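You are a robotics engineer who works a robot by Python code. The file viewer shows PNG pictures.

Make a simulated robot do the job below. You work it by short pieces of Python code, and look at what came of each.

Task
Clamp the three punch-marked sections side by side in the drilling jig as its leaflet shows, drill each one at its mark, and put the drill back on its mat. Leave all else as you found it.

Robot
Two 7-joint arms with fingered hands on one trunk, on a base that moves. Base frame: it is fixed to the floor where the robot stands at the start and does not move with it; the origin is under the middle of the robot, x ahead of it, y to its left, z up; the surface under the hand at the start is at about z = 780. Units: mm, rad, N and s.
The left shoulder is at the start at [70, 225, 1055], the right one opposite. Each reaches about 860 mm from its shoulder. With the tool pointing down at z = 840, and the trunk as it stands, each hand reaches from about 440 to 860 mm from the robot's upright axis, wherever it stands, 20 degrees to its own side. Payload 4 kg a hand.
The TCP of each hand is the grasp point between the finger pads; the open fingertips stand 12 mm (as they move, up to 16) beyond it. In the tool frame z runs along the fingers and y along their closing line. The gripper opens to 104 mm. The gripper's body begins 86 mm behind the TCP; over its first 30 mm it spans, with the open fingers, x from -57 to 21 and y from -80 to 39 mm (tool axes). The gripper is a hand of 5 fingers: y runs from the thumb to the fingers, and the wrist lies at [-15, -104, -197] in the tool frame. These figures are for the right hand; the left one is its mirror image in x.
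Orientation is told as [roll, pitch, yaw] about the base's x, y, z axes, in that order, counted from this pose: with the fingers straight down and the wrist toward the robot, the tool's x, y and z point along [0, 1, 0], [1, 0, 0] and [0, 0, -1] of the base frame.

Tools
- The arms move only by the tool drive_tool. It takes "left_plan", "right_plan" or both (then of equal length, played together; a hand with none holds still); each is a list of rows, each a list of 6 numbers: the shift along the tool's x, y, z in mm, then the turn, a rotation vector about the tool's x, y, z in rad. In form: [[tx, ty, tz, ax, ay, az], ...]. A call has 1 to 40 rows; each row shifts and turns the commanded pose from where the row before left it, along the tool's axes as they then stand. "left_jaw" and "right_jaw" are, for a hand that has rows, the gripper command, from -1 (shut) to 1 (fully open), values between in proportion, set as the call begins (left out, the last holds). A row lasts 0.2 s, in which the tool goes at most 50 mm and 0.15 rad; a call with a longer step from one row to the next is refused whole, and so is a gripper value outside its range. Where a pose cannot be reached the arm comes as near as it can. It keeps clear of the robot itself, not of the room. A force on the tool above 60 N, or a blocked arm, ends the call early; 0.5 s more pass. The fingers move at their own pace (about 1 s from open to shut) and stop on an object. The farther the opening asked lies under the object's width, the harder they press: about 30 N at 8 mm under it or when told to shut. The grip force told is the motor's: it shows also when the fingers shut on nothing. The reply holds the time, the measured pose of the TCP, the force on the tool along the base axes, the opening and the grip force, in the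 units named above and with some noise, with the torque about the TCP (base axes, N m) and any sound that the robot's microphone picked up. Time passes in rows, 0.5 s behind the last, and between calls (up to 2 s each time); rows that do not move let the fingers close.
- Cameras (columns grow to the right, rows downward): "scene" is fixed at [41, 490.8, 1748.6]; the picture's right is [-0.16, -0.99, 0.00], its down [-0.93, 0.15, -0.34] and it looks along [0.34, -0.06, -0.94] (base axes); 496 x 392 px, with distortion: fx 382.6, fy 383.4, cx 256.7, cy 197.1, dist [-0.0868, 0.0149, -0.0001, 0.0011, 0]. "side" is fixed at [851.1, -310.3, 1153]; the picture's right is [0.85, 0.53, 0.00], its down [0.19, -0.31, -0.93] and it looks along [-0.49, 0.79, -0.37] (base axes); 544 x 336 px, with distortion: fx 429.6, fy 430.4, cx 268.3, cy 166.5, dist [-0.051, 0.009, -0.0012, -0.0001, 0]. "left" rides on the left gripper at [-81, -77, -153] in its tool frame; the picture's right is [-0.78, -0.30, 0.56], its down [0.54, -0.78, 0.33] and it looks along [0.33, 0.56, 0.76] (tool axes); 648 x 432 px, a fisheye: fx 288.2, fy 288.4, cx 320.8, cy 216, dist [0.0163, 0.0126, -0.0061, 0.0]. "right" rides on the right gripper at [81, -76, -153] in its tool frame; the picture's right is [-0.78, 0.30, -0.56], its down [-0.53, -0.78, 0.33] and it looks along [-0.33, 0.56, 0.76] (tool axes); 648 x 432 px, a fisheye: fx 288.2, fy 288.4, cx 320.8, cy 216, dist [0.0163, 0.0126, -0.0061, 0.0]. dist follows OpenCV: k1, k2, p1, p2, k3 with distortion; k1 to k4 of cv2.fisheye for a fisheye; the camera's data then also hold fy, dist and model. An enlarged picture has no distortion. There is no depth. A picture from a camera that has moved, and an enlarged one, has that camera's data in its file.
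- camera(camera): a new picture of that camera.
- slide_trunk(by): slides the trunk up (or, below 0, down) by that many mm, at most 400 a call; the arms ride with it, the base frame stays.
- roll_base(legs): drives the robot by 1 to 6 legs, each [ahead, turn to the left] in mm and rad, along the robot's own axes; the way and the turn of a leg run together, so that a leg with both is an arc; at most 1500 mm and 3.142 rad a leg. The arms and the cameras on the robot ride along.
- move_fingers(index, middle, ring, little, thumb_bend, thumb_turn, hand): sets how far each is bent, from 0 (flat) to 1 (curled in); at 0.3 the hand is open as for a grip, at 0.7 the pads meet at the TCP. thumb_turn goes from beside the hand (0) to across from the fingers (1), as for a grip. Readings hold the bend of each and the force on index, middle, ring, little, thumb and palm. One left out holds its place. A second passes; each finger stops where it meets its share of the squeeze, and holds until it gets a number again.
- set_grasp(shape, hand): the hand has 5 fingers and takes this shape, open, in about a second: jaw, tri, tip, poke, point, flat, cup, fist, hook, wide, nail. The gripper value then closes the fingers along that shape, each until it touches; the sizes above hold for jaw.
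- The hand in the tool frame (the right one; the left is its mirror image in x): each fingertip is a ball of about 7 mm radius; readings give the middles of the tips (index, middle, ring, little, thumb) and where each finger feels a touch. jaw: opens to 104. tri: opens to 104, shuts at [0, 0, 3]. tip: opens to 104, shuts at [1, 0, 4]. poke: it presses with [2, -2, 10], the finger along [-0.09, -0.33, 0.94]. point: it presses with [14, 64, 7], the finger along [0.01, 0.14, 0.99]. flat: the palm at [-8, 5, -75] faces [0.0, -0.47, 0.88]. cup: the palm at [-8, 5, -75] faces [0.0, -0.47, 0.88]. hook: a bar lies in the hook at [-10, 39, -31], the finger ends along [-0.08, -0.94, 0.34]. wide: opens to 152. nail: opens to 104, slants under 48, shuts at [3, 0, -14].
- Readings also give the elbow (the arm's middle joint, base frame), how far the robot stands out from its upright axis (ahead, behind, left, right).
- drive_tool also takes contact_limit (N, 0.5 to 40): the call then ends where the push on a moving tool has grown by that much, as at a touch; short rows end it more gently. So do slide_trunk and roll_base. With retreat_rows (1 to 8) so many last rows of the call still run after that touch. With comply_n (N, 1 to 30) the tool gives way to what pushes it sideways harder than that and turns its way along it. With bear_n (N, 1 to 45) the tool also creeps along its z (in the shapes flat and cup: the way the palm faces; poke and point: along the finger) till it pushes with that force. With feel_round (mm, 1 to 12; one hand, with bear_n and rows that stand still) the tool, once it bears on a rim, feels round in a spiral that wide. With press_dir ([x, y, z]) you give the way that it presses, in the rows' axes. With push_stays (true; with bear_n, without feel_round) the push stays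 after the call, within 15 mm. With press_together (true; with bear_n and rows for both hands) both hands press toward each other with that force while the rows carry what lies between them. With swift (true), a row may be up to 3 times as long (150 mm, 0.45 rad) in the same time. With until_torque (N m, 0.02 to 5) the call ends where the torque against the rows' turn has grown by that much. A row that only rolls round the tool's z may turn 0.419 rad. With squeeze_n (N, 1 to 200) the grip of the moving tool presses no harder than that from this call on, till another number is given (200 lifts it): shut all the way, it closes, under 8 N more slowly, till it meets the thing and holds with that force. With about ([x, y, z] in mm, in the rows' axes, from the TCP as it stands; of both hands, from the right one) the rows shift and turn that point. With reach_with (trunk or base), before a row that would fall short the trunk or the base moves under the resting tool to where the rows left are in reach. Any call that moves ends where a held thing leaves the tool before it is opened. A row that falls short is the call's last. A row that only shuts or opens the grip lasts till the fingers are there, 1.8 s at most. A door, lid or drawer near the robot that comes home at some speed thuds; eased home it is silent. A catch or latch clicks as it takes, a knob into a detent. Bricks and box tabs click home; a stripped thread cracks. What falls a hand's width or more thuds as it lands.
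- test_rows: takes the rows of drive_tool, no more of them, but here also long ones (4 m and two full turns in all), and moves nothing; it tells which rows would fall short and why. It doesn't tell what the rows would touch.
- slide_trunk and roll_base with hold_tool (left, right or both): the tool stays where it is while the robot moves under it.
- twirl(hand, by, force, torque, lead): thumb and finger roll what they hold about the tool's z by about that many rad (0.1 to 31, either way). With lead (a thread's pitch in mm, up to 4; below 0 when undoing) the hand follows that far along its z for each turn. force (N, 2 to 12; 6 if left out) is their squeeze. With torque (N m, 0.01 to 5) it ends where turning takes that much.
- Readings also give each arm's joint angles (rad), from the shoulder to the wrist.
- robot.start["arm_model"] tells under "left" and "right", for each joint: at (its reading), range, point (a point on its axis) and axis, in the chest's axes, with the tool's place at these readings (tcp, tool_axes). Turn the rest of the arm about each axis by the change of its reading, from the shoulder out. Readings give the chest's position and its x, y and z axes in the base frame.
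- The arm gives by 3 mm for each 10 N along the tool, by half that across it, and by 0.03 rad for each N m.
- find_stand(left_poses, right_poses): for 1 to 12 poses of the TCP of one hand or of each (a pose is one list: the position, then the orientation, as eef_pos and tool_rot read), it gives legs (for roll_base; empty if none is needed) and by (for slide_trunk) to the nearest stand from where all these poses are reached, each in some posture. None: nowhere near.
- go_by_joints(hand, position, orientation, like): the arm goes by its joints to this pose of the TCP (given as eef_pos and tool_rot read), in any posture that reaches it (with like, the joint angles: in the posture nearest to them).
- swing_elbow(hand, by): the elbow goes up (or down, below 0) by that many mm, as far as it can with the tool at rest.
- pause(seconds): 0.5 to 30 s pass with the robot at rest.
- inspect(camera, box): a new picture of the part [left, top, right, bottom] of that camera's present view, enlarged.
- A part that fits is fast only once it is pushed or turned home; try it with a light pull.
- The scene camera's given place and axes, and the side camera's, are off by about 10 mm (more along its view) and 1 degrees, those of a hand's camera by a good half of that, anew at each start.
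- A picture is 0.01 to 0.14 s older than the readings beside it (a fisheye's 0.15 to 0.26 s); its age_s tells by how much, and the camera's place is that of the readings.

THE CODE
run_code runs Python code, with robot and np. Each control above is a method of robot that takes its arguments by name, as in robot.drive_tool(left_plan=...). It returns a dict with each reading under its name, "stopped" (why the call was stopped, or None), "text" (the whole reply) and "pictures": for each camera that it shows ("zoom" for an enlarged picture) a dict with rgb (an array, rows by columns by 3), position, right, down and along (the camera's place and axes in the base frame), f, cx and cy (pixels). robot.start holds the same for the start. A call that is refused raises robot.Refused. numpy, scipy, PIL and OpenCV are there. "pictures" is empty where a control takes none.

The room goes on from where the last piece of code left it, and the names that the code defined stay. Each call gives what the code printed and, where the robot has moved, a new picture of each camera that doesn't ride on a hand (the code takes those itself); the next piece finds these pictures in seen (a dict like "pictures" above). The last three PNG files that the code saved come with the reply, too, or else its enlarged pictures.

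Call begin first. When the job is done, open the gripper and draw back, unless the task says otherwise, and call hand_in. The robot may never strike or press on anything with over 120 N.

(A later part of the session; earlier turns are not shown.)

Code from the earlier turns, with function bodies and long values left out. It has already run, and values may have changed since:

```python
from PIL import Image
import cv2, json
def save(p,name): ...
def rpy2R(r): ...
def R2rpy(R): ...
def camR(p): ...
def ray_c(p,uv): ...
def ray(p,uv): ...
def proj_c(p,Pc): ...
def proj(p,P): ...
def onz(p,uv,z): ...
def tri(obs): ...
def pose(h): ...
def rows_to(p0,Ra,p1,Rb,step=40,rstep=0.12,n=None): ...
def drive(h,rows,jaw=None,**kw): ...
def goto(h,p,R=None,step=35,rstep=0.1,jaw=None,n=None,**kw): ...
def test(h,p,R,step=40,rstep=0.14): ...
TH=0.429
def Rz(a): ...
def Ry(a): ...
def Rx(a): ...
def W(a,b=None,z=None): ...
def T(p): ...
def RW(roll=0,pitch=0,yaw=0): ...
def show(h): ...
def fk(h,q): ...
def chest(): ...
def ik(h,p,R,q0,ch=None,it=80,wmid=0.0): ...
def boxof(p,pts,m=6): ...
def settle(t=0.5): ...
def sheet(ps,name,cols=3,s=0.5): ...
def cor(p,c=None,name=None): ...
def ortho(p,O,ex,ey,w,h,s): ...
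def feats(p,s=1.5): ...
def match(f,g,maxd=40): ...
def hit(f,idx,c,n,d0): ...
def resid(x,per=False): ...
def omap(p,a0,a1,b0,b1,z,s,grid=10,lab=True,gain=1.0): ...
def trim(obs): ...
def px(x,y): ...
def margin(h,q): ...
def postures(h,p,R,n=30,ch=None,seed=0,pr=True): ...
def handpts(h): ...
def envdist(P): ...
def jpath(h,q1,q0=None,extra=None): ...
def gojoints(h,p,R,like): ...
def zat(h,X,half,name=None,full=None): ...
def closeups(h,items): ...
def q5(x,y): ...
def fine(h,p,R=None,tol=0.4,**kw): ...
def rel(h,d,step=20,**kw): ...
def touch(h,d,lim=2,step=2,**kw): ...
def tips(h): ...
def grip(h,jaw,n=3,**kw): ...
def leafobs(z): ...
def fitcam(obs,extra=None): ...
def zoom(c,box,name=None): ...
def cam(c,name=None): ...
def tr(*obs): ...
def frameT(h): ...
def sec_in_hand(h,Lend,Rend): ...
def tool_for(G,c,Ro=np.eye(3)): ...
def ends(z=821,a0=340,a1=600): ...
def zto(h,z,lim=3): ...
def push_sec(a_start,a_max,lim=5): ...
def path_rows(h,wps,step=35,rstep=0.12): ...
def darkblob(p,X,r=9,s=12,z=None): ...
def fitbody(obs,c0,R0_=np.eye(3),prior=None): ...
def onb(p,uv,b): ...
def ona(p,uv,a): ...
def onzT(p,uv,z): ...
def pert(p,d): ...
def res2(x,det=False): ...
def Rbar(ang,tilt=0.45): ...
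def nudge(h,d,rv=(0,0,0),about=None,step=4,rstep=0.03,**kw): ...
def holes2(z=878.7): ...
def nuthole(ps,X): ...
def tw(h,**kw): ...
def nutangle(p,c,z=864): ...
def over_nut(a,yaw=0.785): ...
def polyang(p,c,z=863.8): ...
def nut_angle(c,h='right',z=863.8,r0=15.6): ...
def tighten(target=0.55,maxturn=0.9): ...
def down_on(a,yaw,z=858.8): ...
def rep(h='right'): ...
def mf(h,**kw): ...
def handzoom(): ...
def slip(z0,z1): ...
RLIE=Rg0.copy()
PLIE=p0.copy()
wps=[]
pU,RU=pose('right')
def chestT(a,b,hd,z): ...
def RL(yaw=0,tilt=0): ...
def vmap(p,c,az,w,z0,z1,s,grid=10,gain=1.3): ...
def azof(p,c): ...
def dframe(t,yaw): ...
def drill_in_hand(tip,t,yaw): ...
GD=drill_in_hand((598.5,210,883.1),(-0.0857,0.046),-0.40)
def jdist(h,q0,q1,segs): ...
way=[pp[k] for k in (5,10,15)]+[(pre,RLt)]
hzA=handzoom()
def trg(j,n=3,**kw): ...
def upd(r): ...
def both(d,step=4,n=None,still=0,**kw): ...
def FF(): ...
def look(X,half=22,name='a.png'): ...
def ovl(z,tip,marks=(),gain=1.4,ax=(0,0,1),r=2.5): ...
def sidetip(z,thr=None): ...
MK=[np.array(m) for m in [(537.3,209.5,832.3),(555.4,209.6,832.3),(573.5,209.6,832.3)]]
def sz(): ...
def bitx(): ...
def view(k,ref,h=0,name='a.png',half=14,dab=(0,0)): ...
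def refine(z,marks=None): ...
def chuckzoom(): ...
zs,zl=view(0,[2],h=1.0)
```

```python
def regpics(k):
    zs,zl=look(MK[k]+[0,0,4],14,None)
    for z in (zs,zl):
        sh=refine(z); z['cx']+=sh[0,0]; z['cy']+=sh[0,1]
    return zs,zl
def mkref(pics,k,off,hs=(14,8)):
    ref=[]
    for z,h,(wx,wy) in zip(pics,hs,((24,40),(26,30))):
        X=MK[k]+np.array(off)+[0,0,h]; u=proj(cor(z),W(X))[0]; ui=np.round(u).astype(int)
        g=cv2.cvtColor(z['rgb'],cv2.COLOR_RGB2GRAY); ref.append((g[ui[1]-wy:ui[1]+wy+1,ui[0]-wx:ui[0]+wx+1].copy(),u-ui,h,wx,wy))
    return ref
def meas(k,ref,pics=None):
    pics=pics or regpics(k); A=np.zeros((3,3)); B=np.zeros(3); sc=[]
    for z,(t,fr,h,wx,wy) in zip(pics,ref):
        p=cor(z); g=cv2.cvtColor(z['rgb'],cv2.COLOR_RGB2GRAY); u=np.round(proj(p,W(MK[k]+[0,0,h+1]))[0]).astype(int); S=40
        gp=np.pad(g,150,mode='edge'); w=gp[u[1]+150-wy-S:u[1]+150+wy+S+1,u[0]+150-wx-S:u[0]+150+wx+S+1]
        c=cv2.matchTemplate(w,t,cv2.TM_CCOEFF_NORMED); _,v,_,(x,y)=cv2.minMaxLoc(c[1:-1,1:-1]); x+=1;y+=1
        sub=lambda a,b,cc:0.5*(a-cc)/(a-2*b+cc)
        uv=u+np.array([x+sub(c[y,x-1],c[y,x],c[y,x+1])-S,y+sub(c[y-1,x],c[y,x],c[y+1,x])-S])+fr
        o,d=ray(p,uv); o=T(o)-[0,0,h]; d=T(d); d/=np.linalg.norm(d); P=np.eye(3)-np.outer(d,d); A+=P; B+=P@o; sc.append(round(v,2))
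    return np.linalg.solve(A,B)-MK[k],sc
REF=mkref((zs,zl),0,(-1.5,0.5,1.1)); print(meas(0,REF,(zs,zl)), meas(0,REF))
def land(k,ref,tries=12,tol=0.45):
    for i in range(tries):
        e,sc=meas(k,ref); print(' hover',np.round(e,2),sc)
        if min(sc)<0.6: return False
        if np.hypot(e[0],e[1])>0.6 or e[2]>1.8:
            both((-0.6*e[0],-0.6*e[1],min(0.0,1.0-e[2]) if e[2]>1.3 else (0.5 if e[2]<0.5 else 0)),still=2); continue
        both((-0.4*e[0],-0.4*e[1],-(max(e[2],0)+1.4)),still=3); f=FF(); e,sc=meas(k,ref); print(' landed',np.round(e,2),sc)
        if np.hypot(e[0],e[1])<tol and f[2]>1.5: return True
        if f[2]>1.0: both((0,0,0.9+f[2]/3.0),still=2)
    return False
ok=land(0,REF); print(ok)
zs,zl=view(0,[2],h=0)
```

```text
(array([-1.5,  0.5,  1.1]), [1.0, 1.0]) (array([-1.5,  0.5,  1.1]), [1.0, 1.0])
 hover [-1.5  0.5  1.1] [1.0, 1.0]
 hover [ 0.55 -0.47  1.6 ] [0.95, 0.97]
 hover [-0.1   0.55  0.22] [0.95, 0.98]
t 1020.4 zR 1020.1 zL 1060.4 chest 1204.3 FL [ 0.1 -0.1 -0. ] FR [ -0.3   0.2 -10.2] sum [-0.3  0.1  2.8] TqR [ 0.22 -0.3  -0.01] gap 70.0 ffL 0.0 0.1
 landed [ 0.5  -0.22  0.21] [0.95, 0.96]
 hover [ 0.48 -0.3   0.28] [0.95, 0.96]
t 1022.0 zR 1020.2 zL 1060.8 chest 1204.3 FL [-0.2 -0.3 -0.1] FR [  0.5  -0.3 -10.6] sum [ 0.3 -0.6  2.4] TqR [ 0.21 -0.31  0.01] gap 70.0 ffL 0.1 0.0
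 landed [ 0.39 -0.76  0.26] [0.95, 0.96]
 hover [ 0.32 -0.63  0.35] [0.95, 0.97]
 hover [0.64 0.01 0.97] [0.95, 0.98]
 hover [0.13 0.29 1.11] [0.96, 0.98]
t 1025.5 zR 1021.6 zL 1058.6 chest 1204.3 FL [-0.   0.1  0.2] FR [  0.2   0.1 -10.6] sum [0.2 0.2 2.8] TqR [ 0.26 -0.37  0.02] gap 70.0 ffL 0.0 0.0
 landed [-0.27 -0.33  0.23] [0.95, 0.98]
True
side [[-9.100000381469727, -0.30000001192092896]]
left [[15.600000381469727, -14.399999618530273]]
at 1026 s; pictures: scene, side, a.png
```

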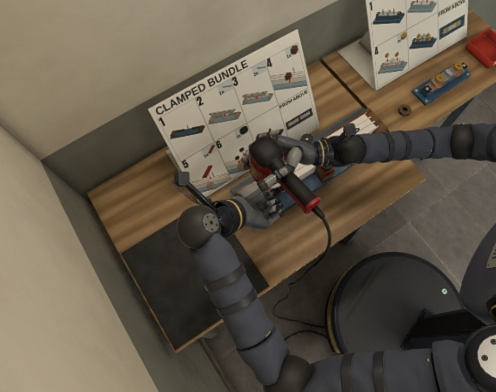

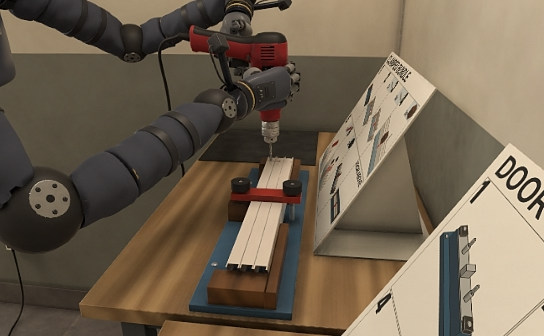

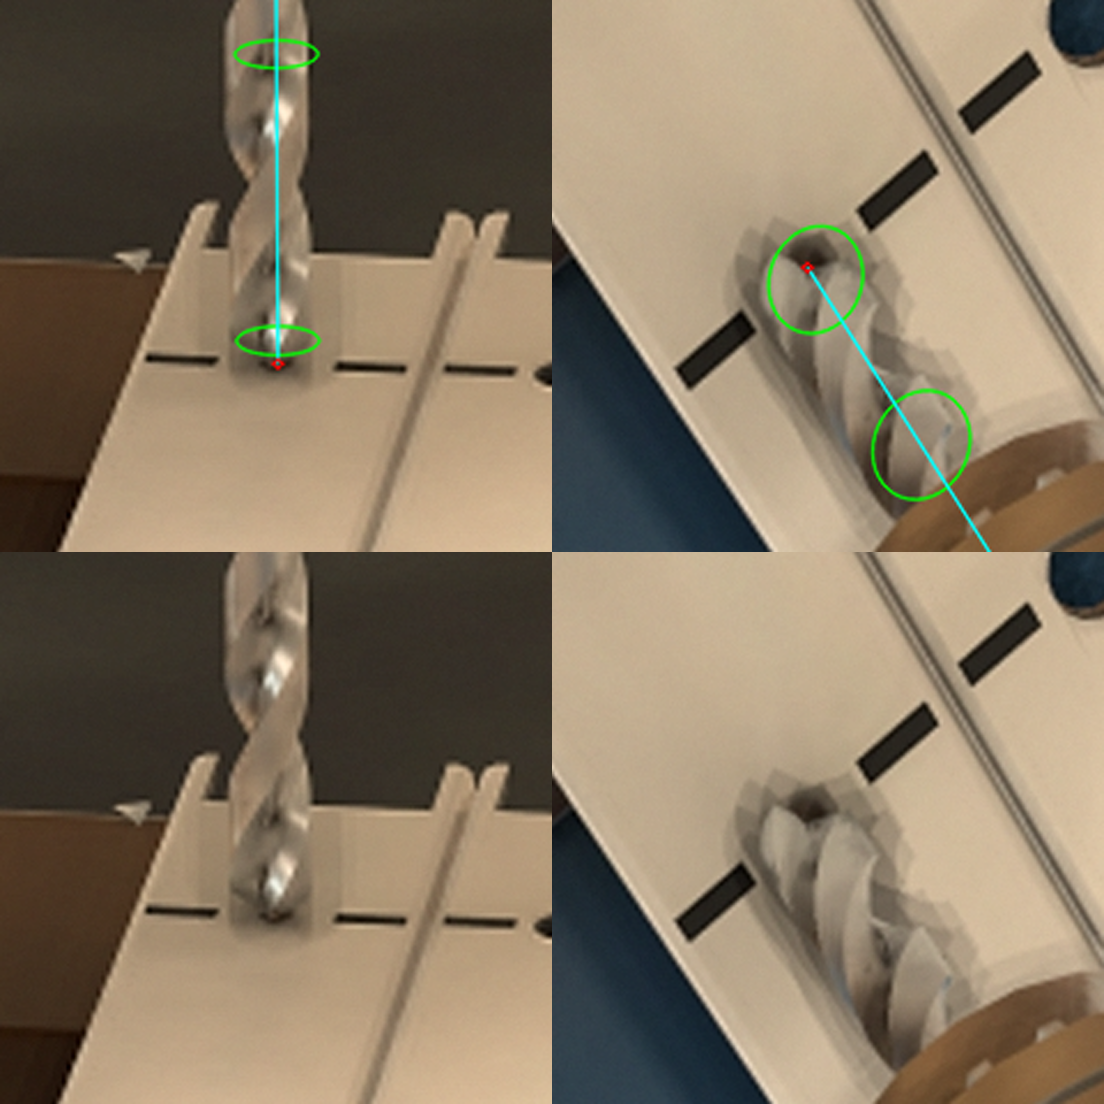

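```python
def drillhole(k,ref):
    for i in range(4):
        f=FF()
        if f[2]>7.5: break
        both((0,0,-min(1.5,max(0.6,(9-f[2])/3))),still=2)
    e,sc=meas(k,ref); print('loaded',np.round(e,2),sc)
    if np.hypot(e[0],e[1])>0.8: return False
    hz0=handzoom()
    trg(-0.3,n=5); f=FF(); done=False; pushed=0
    for i in range(20):
        if f[2]<3.0: done=True; break
        if f[2]<10.0 and pushed<2: both((0,0,-0.6),still=2); pushed+=1
        else: settle(0.6)
        f=FF()
    if done: both((0,0,-2.0),step=1.0,still=2); FF()
    trg(0.35,n=3); settle(1.0); FF(); print(slip(hz0,handzoom()))
    return done
print(drillhole(0,REF))
zs,zl=view(0,[2],h=0); save(chuckzoom(),'b.png')
```

```text
t 1025.5 zR 1021.6 zL 1058.6 chest 1204.3 FL [-0.   0.1  0.2] FR [  0.2   0.1 -10.6] sum [0.2 0.2 2.8] TqR [ 0.26 -0.37  0.02] gap 70.0 ffL 0.0 0.0
t 1027.0 zR 1019.1 zL 1060.4 chest 1204.3 FL [-0.2 -0.4  0.3] FR [ 0.2  0.4 -6.3] sum [-0.   0.   7.1] TqR [ 0.11 -0.45 -0.01] gap 70.0 ffL 0.1 0.0
t 1027.8 zR 1019.0 zL 1058.0 chest 1204.3 FL [-0.  -0.3  0.2] FR [ 0.4  0.7 -4.6] sum [0.3 0.4 8.8] TqR [ 0.13 -0.44 -0.01] gap 70.0 ffL 0.1 0.0
loaded [-0.2  -0.43  0.21] [0.95, 0.97]
  >> heard: click
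jaw -0.3 gap 47.0 gf 12.4 ff [9.3, 0.1, 0.0, 0.0, 11.7, 0.0] touch [[0.1, 23.6, 3.5], None, None, None, [1.1, -28.1, 2.7]] bend [0.53, 1.0, 1.0, 1.0, 0.52, 1.0]
   tips [[467.4, 205.0, 1030.6], [468.3, 206.4, 1092.7]] FL [-0.33 -0.42  0.91] FR [ 0.56  1.06 -3.73] TqR [ 0.12 -0.45  0.02]
t 1029.5 zR 1019.0 zL 1059.1 chest 1204.3 FL [-0.3 -0.4  0.9] FR [ 0.6  1.1 -3.7] sum [ 0.2  0.6 10.3] TqR [ 0.12 -0.45  0.02] gap 47.0 ffL 9.3 11.7
t 1030.3 zR 1020.0 zL 1059.0 chest 1204.2 FL [-1.2 -1.1  2.3] FR [ 0.7  1.2 -3.9] sum [-0.5  0.1 11.5] TqR [ 0.14 -0.48  0.  ] gap 47.0 ffL 9.5 11.7
t 1031.2 zR 1020.0 zL 1059.1 chest 1204.2 FL [-1.  -0.8  2.5] FR [ 0.2  1.1 -4.2] sum [-0.9  0.3 11.4] TqR [ 0.11 -0.45 -0.01] gap 47.0 ffL 9.2 11.7
t 1032.0 zR 1020.0 zL 1059.0 chest 1204.2 FL [-1.5 -0.9  2.7] FR [ 0.3  1.7 -4.3] sum [-1.2  0.7 11.5] TqR [ 0.15 -0.46 -0.01] gap 47.0 ffL 9.3 11.7
t 1032.8 zR 1020.0 zL 1059.0 chest 1204.2 FL [-0.9 -0.7  2.2] FR [ 0.5  1.1 -4.3] sum [-0.4  0.3 11.1] TqR [ 0.16 -0.42  0.03] gap 47.0 ffL 9.2 11.8
t 1033.7 zR 1017.1 zL 1058.0 chest 1203.6 FL [ 0.5 -0.9 -0. ] FR [ -0.6   1.4 -12.3] sum [-0.1  0.5  0.8] TqR [ 0.23 -0.22 -0.07] gap 47.2 ffL 10.9 10.0
t 1034.8 zR 1016.2 zL 1056.7 chest 1203.6 FL [ 0.6 -1.4  0.2] FR [ -0.3   1.3 -12.5] sum [ 0.3 -0.1  0.8] TqR [ 0.19 -0.2  -0.1 ] gap 46.9 ffL 10.9 10.2
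jaw 0.35 gap 68.9 gf 0.1 ff [0.0, 0.1, 0.1, 0.0, 0.0, 0.0] touch None bend [0.42, 0.93, 0.95, 0.96, 0.43, 1.0]
   tips [[468.4, 207.3, 1013.8], [469.4, 208.2, 1099.6]] FL [ 0.71 -0.42 -0.84] FR [ -0.57   0.05 -12.21] TqR [ 0.22 -0.19 -0.03]
t 1037.6 zR 1016.2 zL 1056.8 chest 1203.6 FL [-0.2 -0.  -0.2] FR [ -0.   -0.1 -12.9] sum [-0.3 -0.2  0. ] TqR [ 0.28 -0.28  0.01] gap 68.6 ffL 0.0 0.0
[(2, 2, 0.99), (3, 2, 0.98), (2, 2, 0.96)]
True
side [[-9.100000381469727, -0.30000001192092896]]
left [[4.699999809265137, -17.299999237060547]]
at 1038 s; pictures: scene, side, a.png, b.png
```

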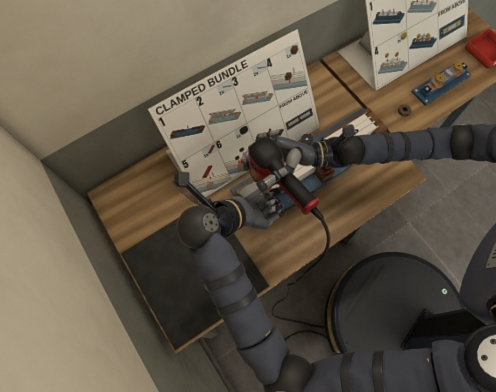

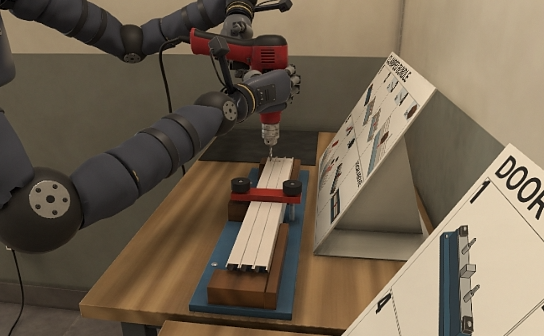

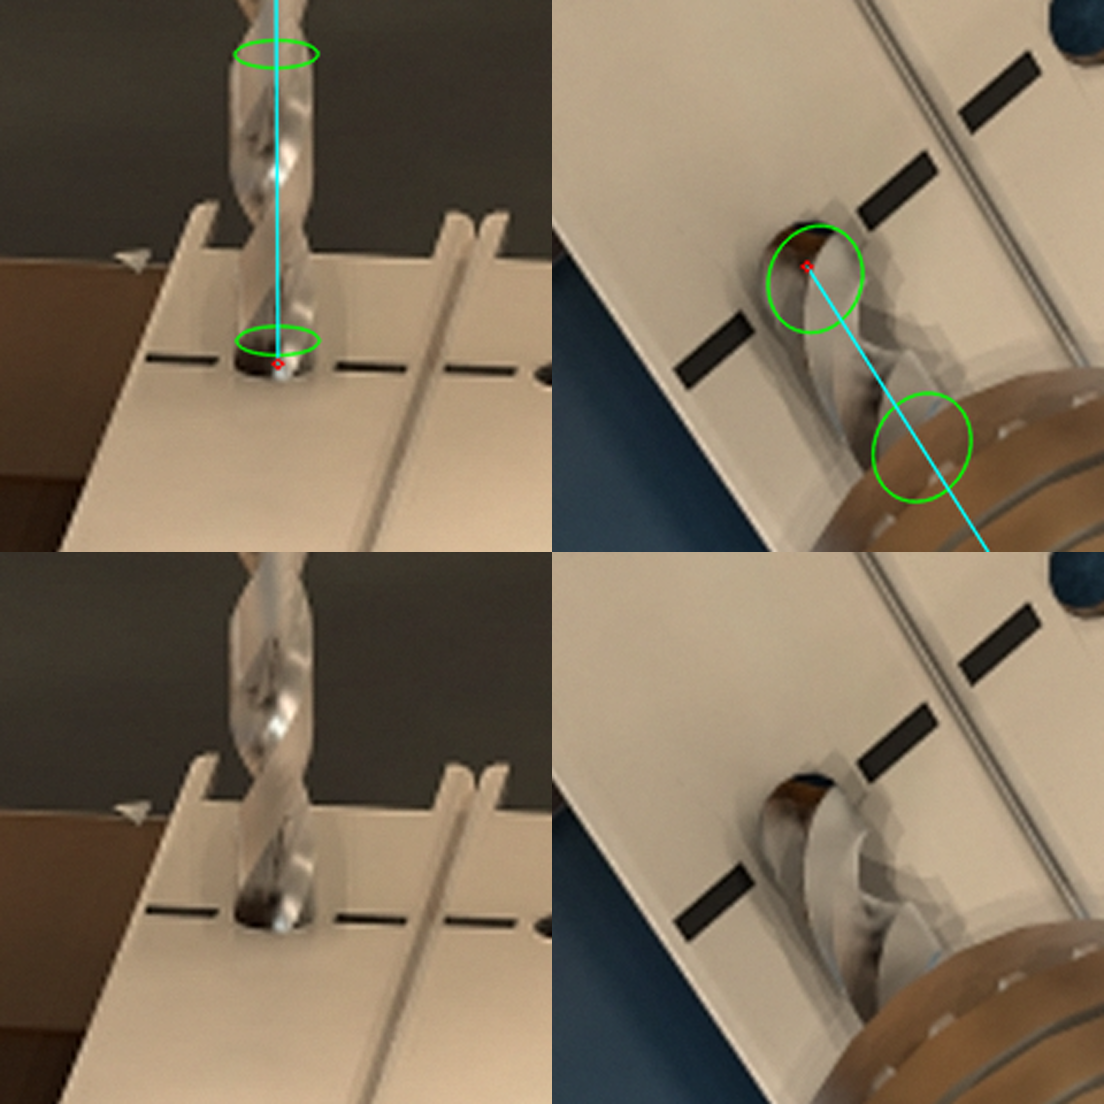

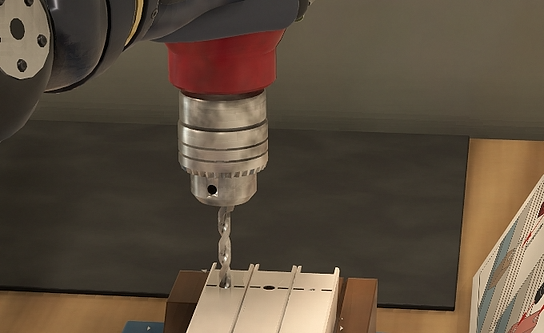

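```python
both((0,0,19),step=3,contact_limit=6); settle(0.5); FF(); print(bitx())
both((36.0,0,0),step=6,still=2); print(bitx()); show('right'); show('left')
zs,zl=look((556,209.7,837),22,'a.png')
zz=zoom('side',[255,85,320,170])
im=vmap(zz,(573.5,209.6),azof(zz,(573.5,209.6)) if False else np.arctan2(209.6+636,573.5-645),40,825,965,4.5)
zl2=zoom('left',[230,0,470,240])
sheet([im,zl2['rgb']],'b.png',2,1.0)
print(slip(hzA,handzoom()))
```

```text
t 1039.9 zR 1034.8 zL 1074.1 chest 1202.1 FL [-0.3 -0.1  0.1] FR [ -0.1   0.3 -13.3] sum [-0.4  0.2 -0.1] TqR [ 0.32 -0.27  0.  ] gap 68.6 ffL 0.0 0.0
536.22
572.85
right T [ 562.27  232.04 1033.  ] rpyT [1.633, -0.08, 0.215] F [  0.41  -0.08 -13.2 ] Tq [ 0.27 -0.25 -0.01] gap 52.5 ff [11.0, 8.9, 1.9, 7.9, 28.9, 0.1] q [0.719, 0.243, -0.944, 1.457, 0.335, -0.059, 1.909] elb [ 370.37 -256.5   963.5 ]
left T [ 505.2   210.64 1073.6 ] rpyT [1.685, 1.57, -2.976] F [ 0.17  0.14 -0.7 ] Tq [ 0.01 -0.04  0.02] gap 68.6 ff [0.0, 0.1, 0.1, 0.1, 0.0, 0.0] q [1.007, 0.592, -0.595, 1.319, 1.847, -1.744, 1.965] elb [ 190.    404.08 1065.9 ]
[(4, 0, 0.99), (2, 3, 0.97), (4, 2, 0.97)]
at 1042 s; pictures: scene, side, a.png, b.png
```

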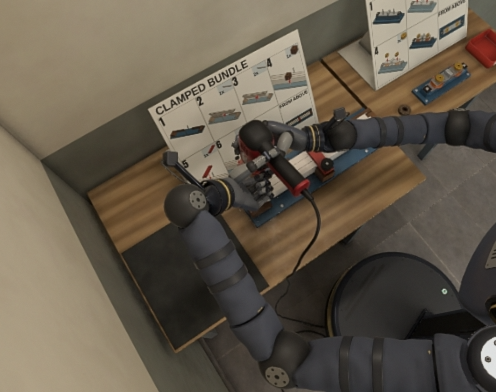

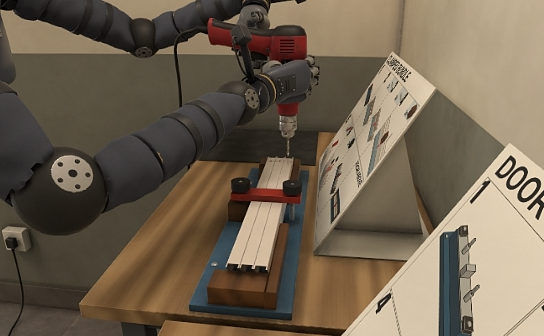

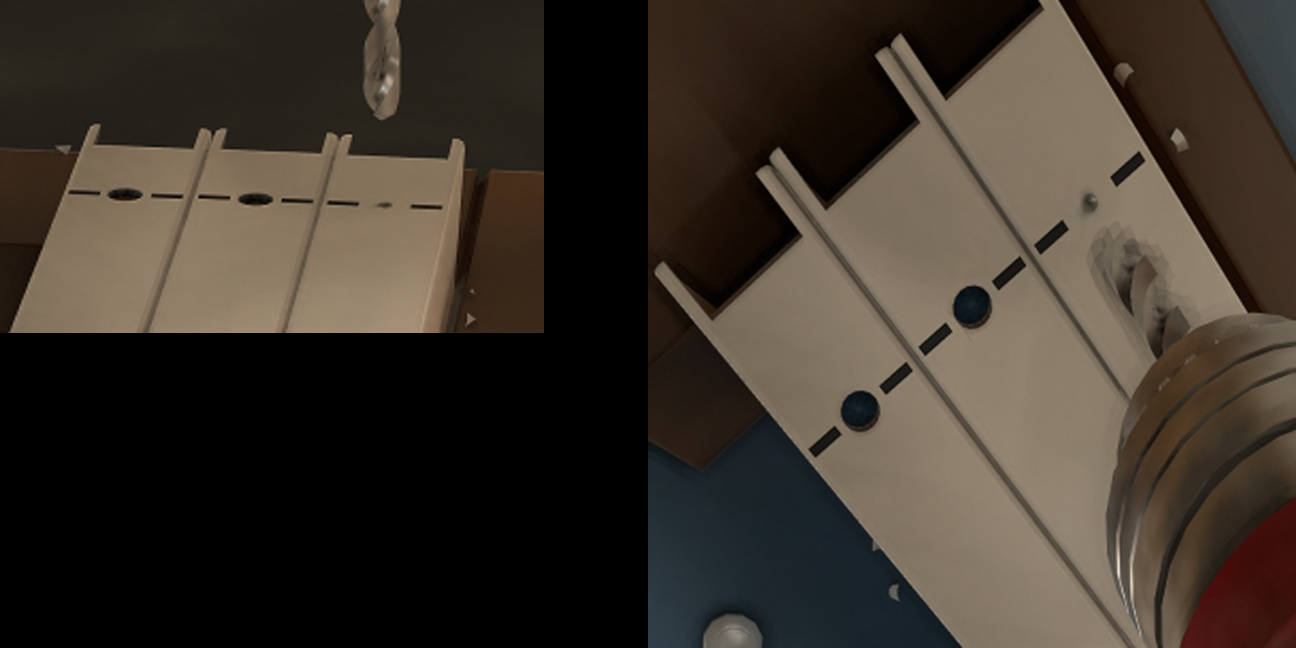

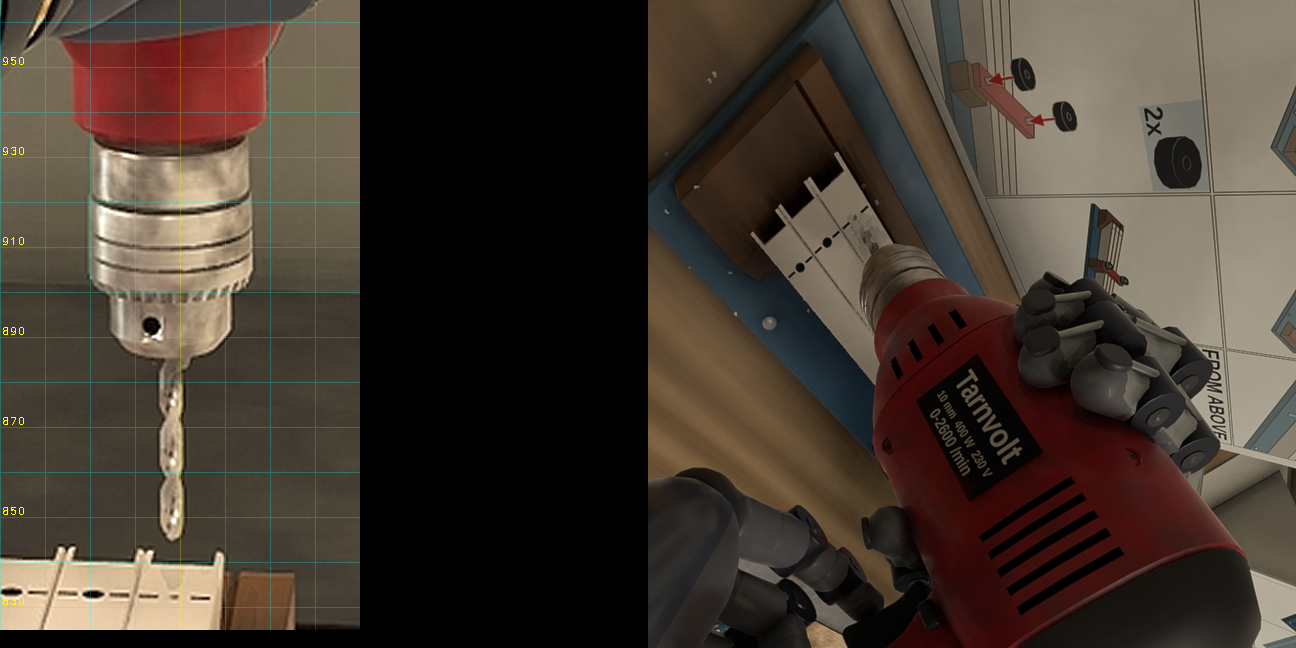

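```python
both((0.4,0,-10.3),step=3,still=2,contact_limit=3); FF()
zs,zl=view(2,[1],h=2.3)
```

```text
t 1043.9 zR 1023.7 zL 1064.5 chest 1202.1 FL [ 0.1 -0.2 -0.2] FR [  0.    0.  -13.1] sum [ 0.2 -0.2 -0.2] TqR [ 0.24 -0.31 -0.02] gap 68.6 ffL 0.0 0.1
side [[-8.600000381469727, -0.30000001192092896]]
left [[7.900000095367432, -12.300000190734863]]
at 1044 s; pictures: scene, side, a.png
```

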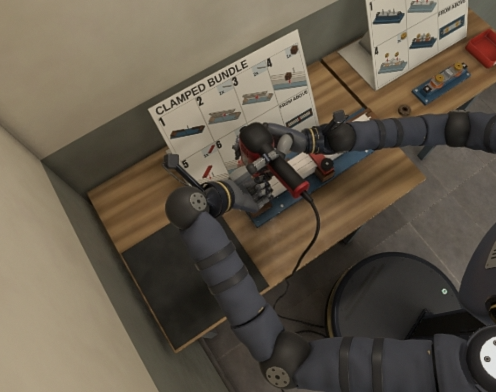

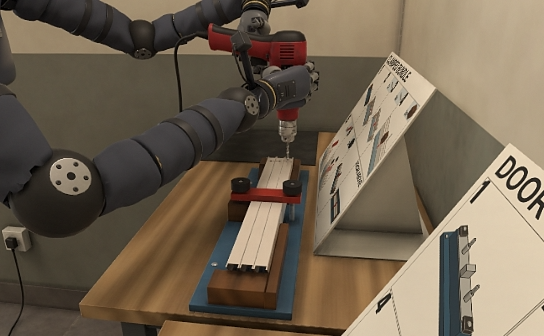

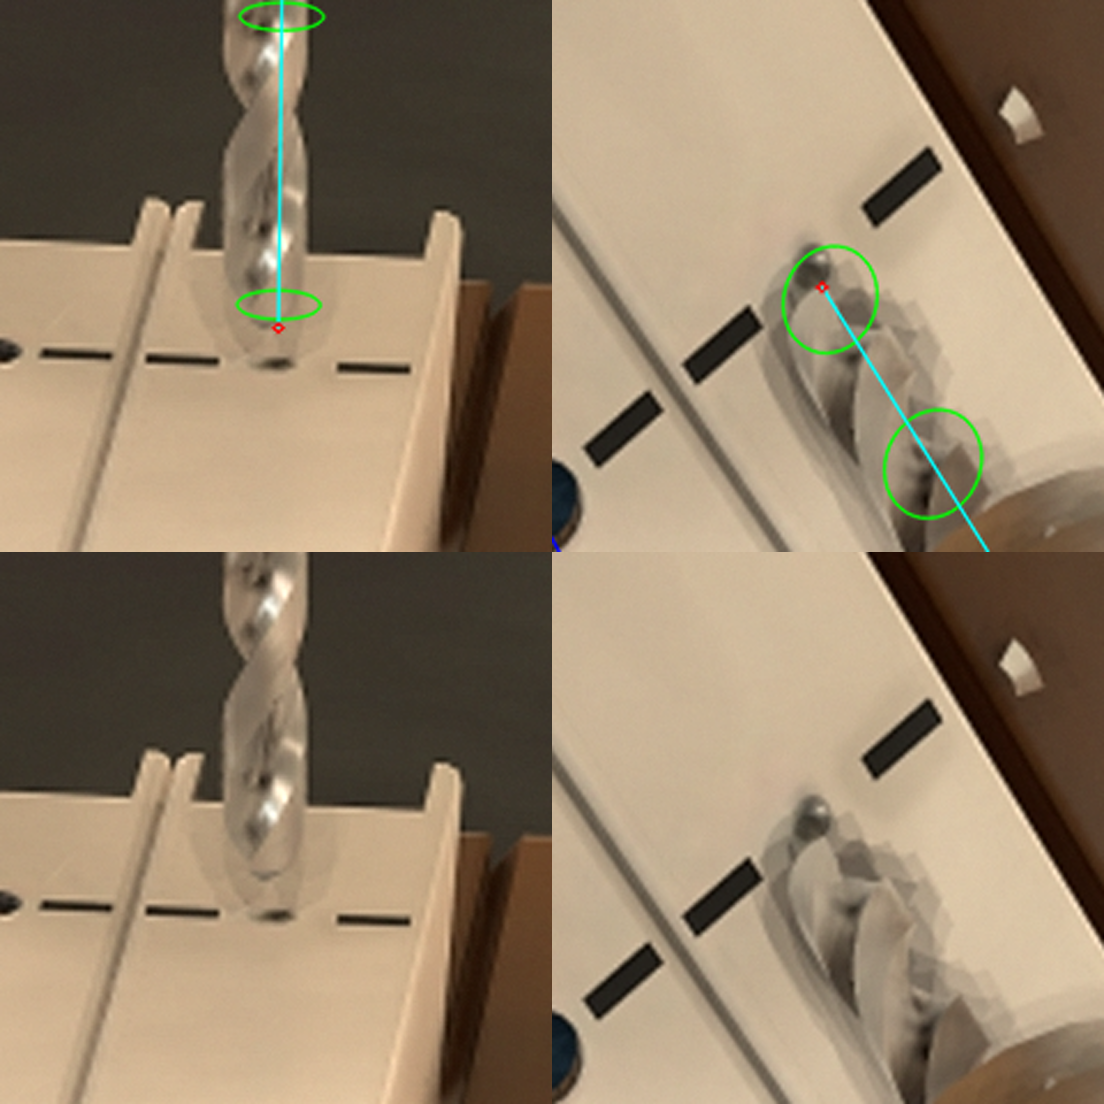

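```python
REF=mkref((zs,zl),2,(-0.8,-1.45,2.85))
ok=land(2,REF); print(ok)
zs,zl=view(2,[1],h=0)
```

```text
hover [-0.8  -1.45  2.85] [1.0, 1.0]
 hover [-0.31 -0.04  1.23] [0.98, 0.97]
t 1045.4 zR 1020.8 zL 1060.8 chest 1202.2 FL [0.  0.1 0.1] FR [  0.2   0.1 -11.3] sum [0.2 0.2 1.9] TqR [ 0.26 -0.26  0.02] gap 68.6 ffL 0.0 0.0
 landed [ 0.24 -0.46 -0.01] [0.99, 0.95]
 hover [ 0.21 -0.41 -0.03] [0.98, 0.94]
t 1047.1 zR 1018.9 zL 1060.1 chest 1202.2 FL [ 0.   0.  -0.3] FR [ 0.3  0.2 -9.5] sum [0.3 0.2 3.4] TqR [ 0.21 -0.37  0.02] gap 68.6 ffL 0.0 0.0
 landed [ 0.05 -0.29 -0.09] [0.99, 0.95]
True
side [[-8.5, -0.30000001192092896]]
left [[-6.599999904632568, -13.899999618530273]]
at 1047 s; pictures: scene, side, a.png
```

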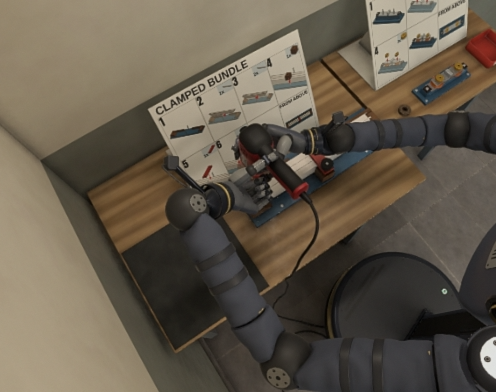

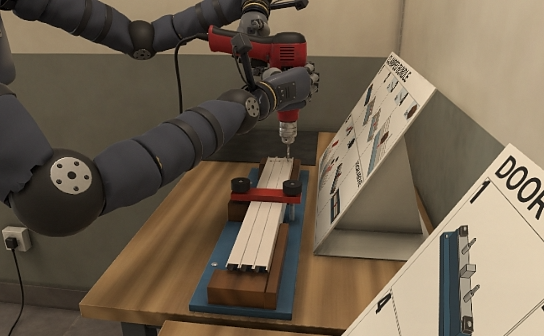

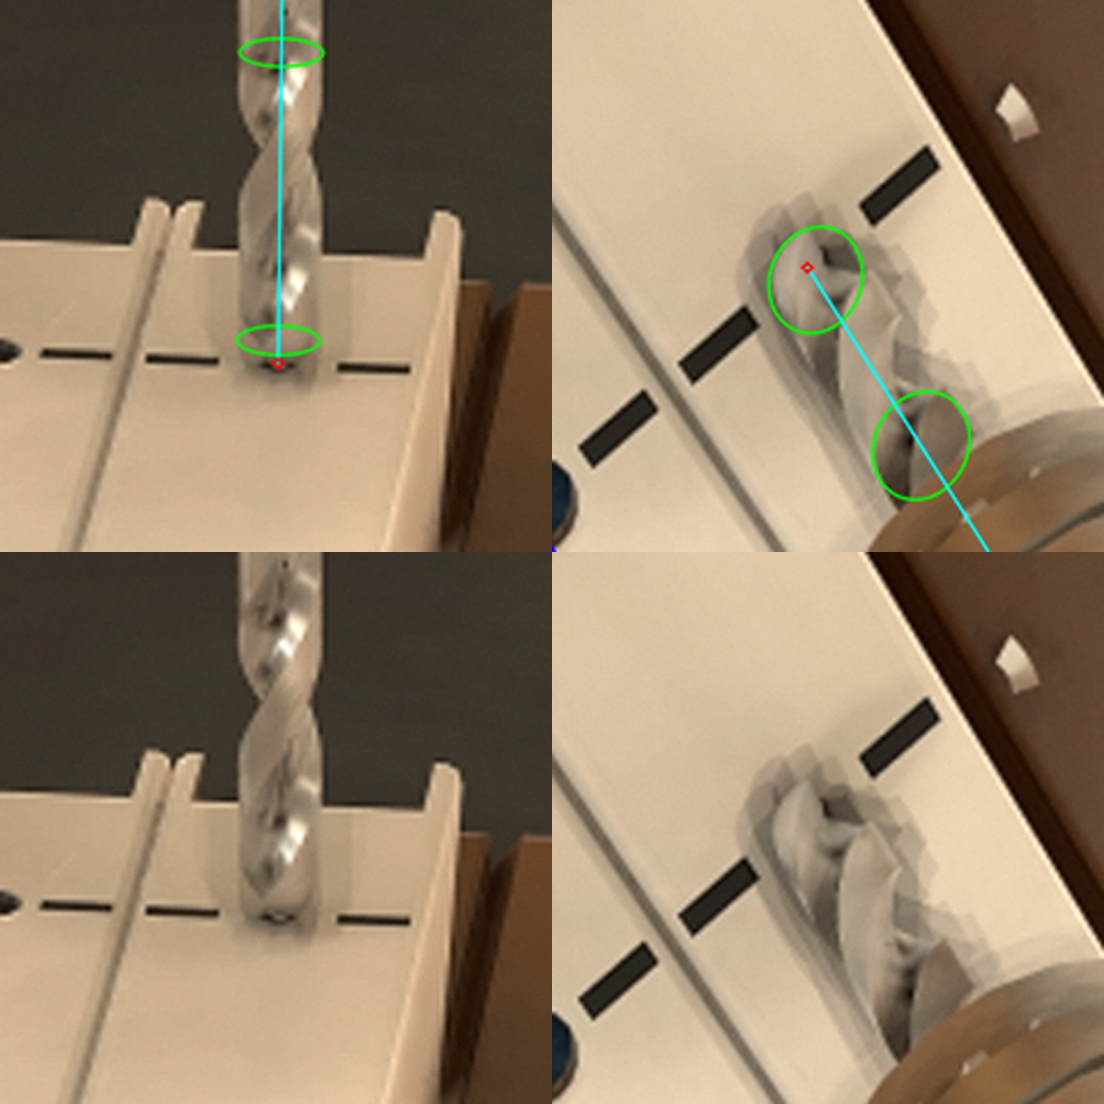

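```python
print(drillhole(2,REF))
zs,zl=view(2,[1],h=0); save(chuckzoom(),'b.png')
```

```text
t 1047.1 zR 1018.9 zL 1060.1 chest 1202.2 FL [ 0.   0.  -0.3] FR [ 0.3  0.2 -9.5] sum [0.3 0.2 3.4] TqR [ 0.21 -0.37  0.02] gap 68.6 ffL 0.0 0.0
t 1048.9 zR 1019.8 zL 1059.5 chest 1201.3 FL [ 0.1 -0.1 -0. ] FR [ 0.   0.3 -5.5] sum [0.1 0.1 7.5] TqR [ 0.13 -0.38  0.01] gap 68.6 ffL 0.0 0.0
loaded [-0.13 -0.31 -0.09] [0.98, 0.94]
  >> heard: click
jaw -0.3 gap 46.9 gf 11.7 ff [9.3, 0.1, 0.0, 0.1, 11.3, 0.0] touch [[-0.5, 25.1, 3.8], None, None, None, [0.6, -27.3, 3.8]] bend [0.52, 1.0, 1.0, 1.0, 0.52, 1.0]
   tips [[506.3, 206.6, 1030.3], [507.3, 208.5, 1092.9]] FL [-0.35 -0.39  0.98] FR [ 0.61  0.57 -6.65] TqR [ 0.13 -0.46 -0.04]
t 1050.8 zR 1020.0 zL 1060.5 chest 1201.3 FL [-0.4 -0.4  1. ] FR [ 0.6  0.6 -6.6] sum [0.3 0.2 7.4] TqR [ 0.13 -0.46 -0.04] gap 46.9 ffL 9.3 11.3
t 1051.7 zR 1019.0 zL 1060.4 chest 1201.3 FL [-0.4 -1.2  2.6] FR [ 0.3  0.9 -5.7] sum [-0.1 -0.3 10. ] TqR [ 0.13 -0.48 -0.03] gap 46.8 ffL 9.1 11.2
t 1052.5 zR 1018.9 zL 1060.4 chest 1201.3 FL [-0.5 -0.8  1.9] FR [ 0.6  0.8 -5.3] sum [ 0.1 -0.1  9.6] TqR [ 0.12 -0.47  0.  ] gap 46.8 ffL 9.2 11.3
t 1053.4 zR 1018.9 zL 1060.0 chest 1201.7 FL [-0.7 -1.   3.2] FR [ 0.3  0.2 -5.4] sum [-0.4 -0.8 10.9] TqR [ 0.17 -0.4   0.  ] gap 46.5 ffL 9.1 12.1
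t 1054.3 zR 1018.9 zL 1059.1 chest 1201.7 FL [-0.7 -0.5  3.6] FR [-0.2  0.4 -5.4] sum [-0.9 -0.1 11.3] TqR [ 0.16 -0.42  0.01] gap 46.5 ffL 9.1 12.1
t 1055.1 zR 1016.0 zL 1057.0 chest 1201.0 FL [ 0.5 -0.5  1.4] FR [-0.6  0.6 -9.2] sum [-0.1  0.1  5.3] TqR [ 0.17 -0.2  -0.03] gap 46.3 ffL 11.7 9.9
t 1056.0 zR 1016.9 zL 1057.9 chest 1201.1 FL [ 0.4 -0.5  0.2] FR [ -1.2   0.2 -12.2] sum [-0.8 -0.3  1.1] TqR [ 0.24 -0.21 -0.04] gap 46.3 ffL 11.2 10.3
t 1057.4 zR 1014.4 zL 1056.1 chest 1201.1 FL [1.3 0.6 0.1] FR [ -1.2  -1.2 -11.6] sum [ 0.1 -0.6  1.6] TqR [ 0.22 -0.29 -0.04] gap 46.3 ffL 11.6 10.4
jaw 0.35 gap 69.5 gf 0.0 ff [0.0, 0.1, 0.0, 0.1, 0.0, 0.0] touch None bend [0.42, 0.93, 0.95, 0.96, 0.43, 1.0]
   tips [[504.1, 207.4, 1013.1], [505.1, 208.4, 1099.0]] FL [ 0.33  0.36 -0.81] FR [ -0.5   -0.54 -12.28] TqR [ 0.26 -0.26  0.  ]
t 1060.9 zR 1014.1 zL 1056.1 chest 1201.1 FL [0.3 0.2 0.2] FR [ -0.2  -0.2 -13.2] sum [0.1 0.  0.1] TqR [ 0.19 -0.26 -0.02] gap 69.5 ffL 0.1 0.1
[(1, 2, 0.99), (2, 2, 0.97), (1, 2, 0.96)]
True
side [[-8.600000381469727, -0.30000001192092896]]
left [[6.300000190734863, -18.600000381469727]]
at 1061 s; pictures: scene, side, a.png, b.png
```

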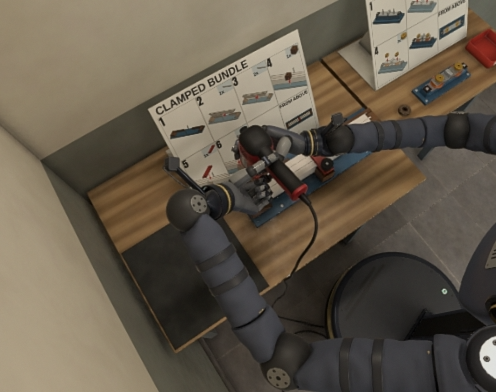

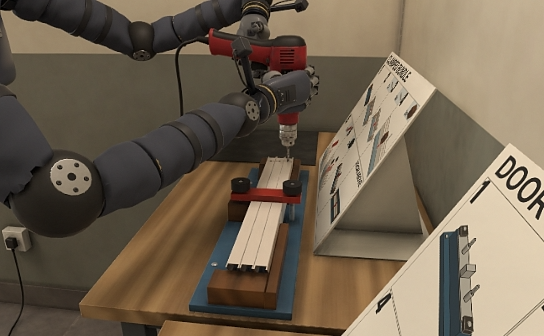

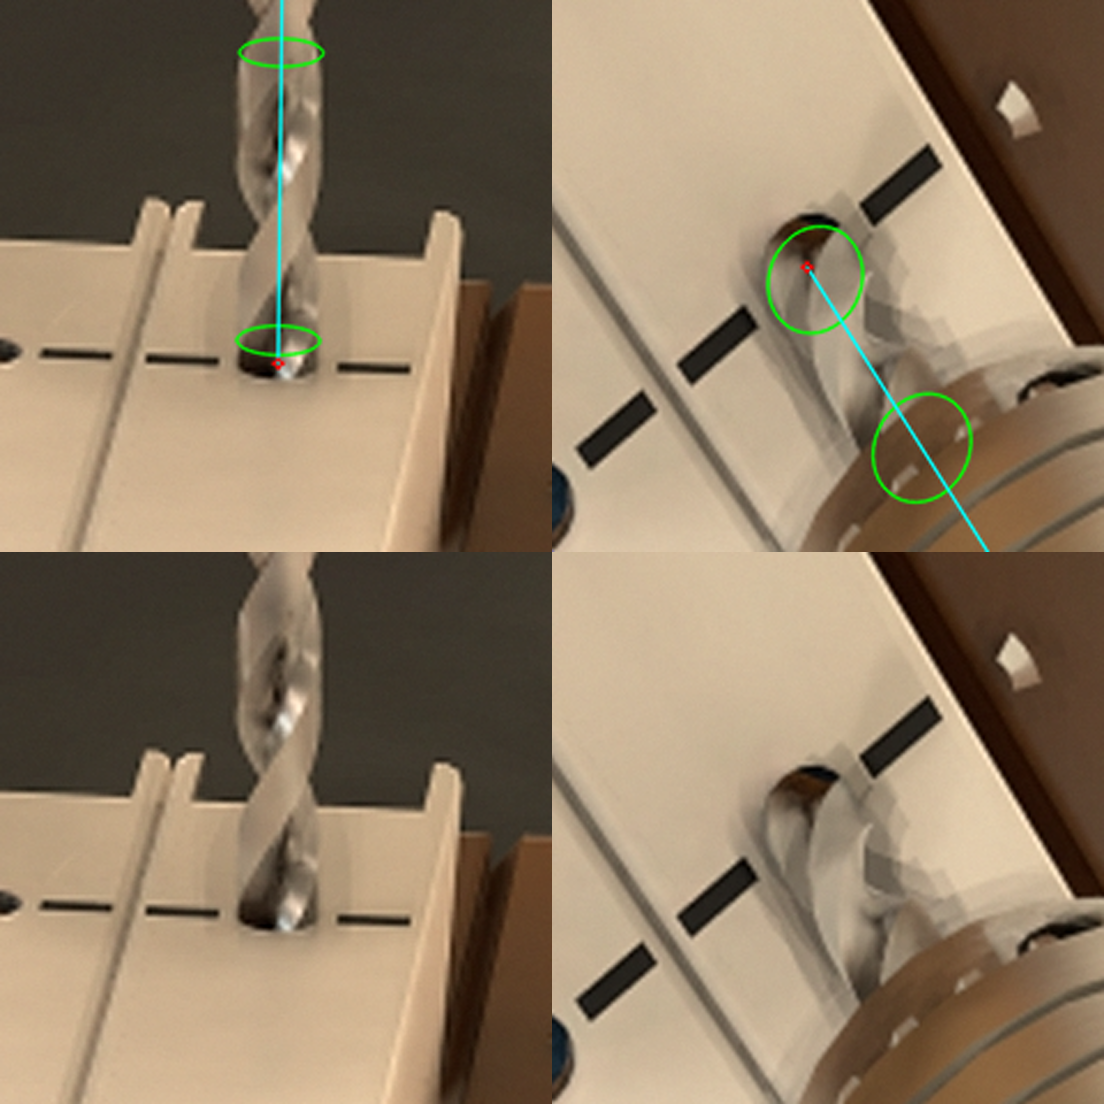

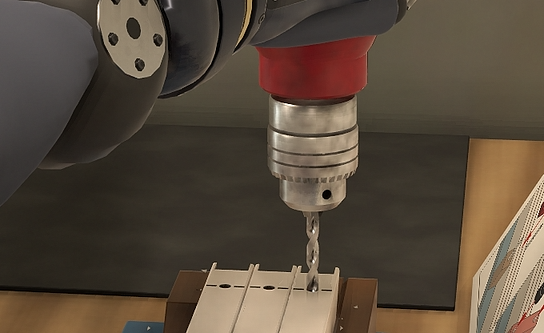

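```python
both((0,0,20),step=3,contact_limit=6); settle(0.5); FF()
upd(robot.slide_trunk(by=35)); both((-17,0,0),step=6,still=2); FF(); show('right'); show('left')
zs,zl=look((556,209.7,833),26,'a.png')
sh=refine(zl); zl['cx']+=sh[0,0]; zl['cy']+=sh[0,1]
Image.fromarray(omap(zl,524,586,196,224,832.3,12,grid=0,gain=1.4)).save('b.png')
print([ (np.round(T(p),1).tolist(), np.round(R2rpy(Rz(-TH)@R),2).tolist()) for p,R in way])
print([ (np.round(T(p),1).tolist(), np.round(R2rpy(Rz(-TH)@R),2).tolist()) for p,R in wps])
print(T(PLIE) if 'PLIE' in globals() else None, R2rpy(Rz(-TH)@RLIE), R2rpy(Rz(-TH)@RU)); print(GD)
```

```text
t 1063.3 zR 1033.7 zL 1076.1 chest 1201.1 FL [ 0.1 -0.4 -0.1] FR [ -0.2   0.  -12.8] sum [-0.1 -0.3  0.2] TqR [ 0.23 -0.27 -0.02] gap 69.5 ffL 0.1 0.0
t 1065.4 zR 1068.4 zL 1110.5 chest 1235.6 FL [-0.4  0.1 -0.2] FR [ -0.2  -0.1 -13. ] sum [-0.6 -0.1 -0.1] TqR [ 0.25 -0.28 -0.01] gap 69.3 ffL 0.1 0.0
right T [ 547.06  231.96 1068.4 ] rpyT [1.634, -0.08, 0.216] F [ -0.11  -0.72 -13.5 ] Tq [ 0.25 -0.28 -0.01] gap 52.5 ff [10.2, 9.1, 1.0, 9.2, 28.8, 0.0] q [0.667, 0.229, -0.911, 1.517, 0.314, -0.103, 1.88] elb [ 354.39 -258.98  986.4 ]
left T [ 486.73  213.05 1110.5 ] rpyT [-1.379, 1.571, 0.243] F [0.56 0.74 0.5 ] Tq [0.02 0.   0.02] gap 69.3 ff [0.1, 0.0, 0.0, 0.0, 0.0, 0.1] q [0.969, 0.639, -0.574, 1.401, 1.873, -1.737, 1.997] elb [ 172.49  410.99 1095.  ]
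solution.py:74: UserWarning: Gimbal lock detected. Setting third angle to zero since it is not possible to uniquely determine all angles.
[([377.4, 363.7, 1041.9], [-0.62, -0.03, -0.18]), ([409.5, 314.2, 1063.8], [-1.06, 0.43, -0.04]), ([446.1, 284.3, 1087.4], [-1.36, 0.98, -0.02]), ([483.0, 275.0, 1104.0], [-1.62, 1.57, 0.0])]
[([544.0, 491.0, 890.9], [0.32, -0.06, 0.24]), ([540.0, 484.0, 943.7], [0.64, -0.11, 0.21]), ([536.0, 477.0, 984.8], [0.96, -0.15, 0.17]), ([532.0, 470.0, 1010.1], [1.29, -0.17, 0.12]), ([528.0, 463.0, 1017.0], [1.62, -0.18, 0.06])]
[547.86 498.15 819.6 ] [-0.    0.    0.25] [ 1.61 -0.18  0.06]
(array([-185.7 ,  -11.2 ,  -35.62]), array([[-0.07, -0.08,  0.99],
       [ 0.98,  0.16,  0.08],
       [-0.17,  0.98,  0.06]]))
at 1066 s; pictures: scene, side, a.png, b.png
```

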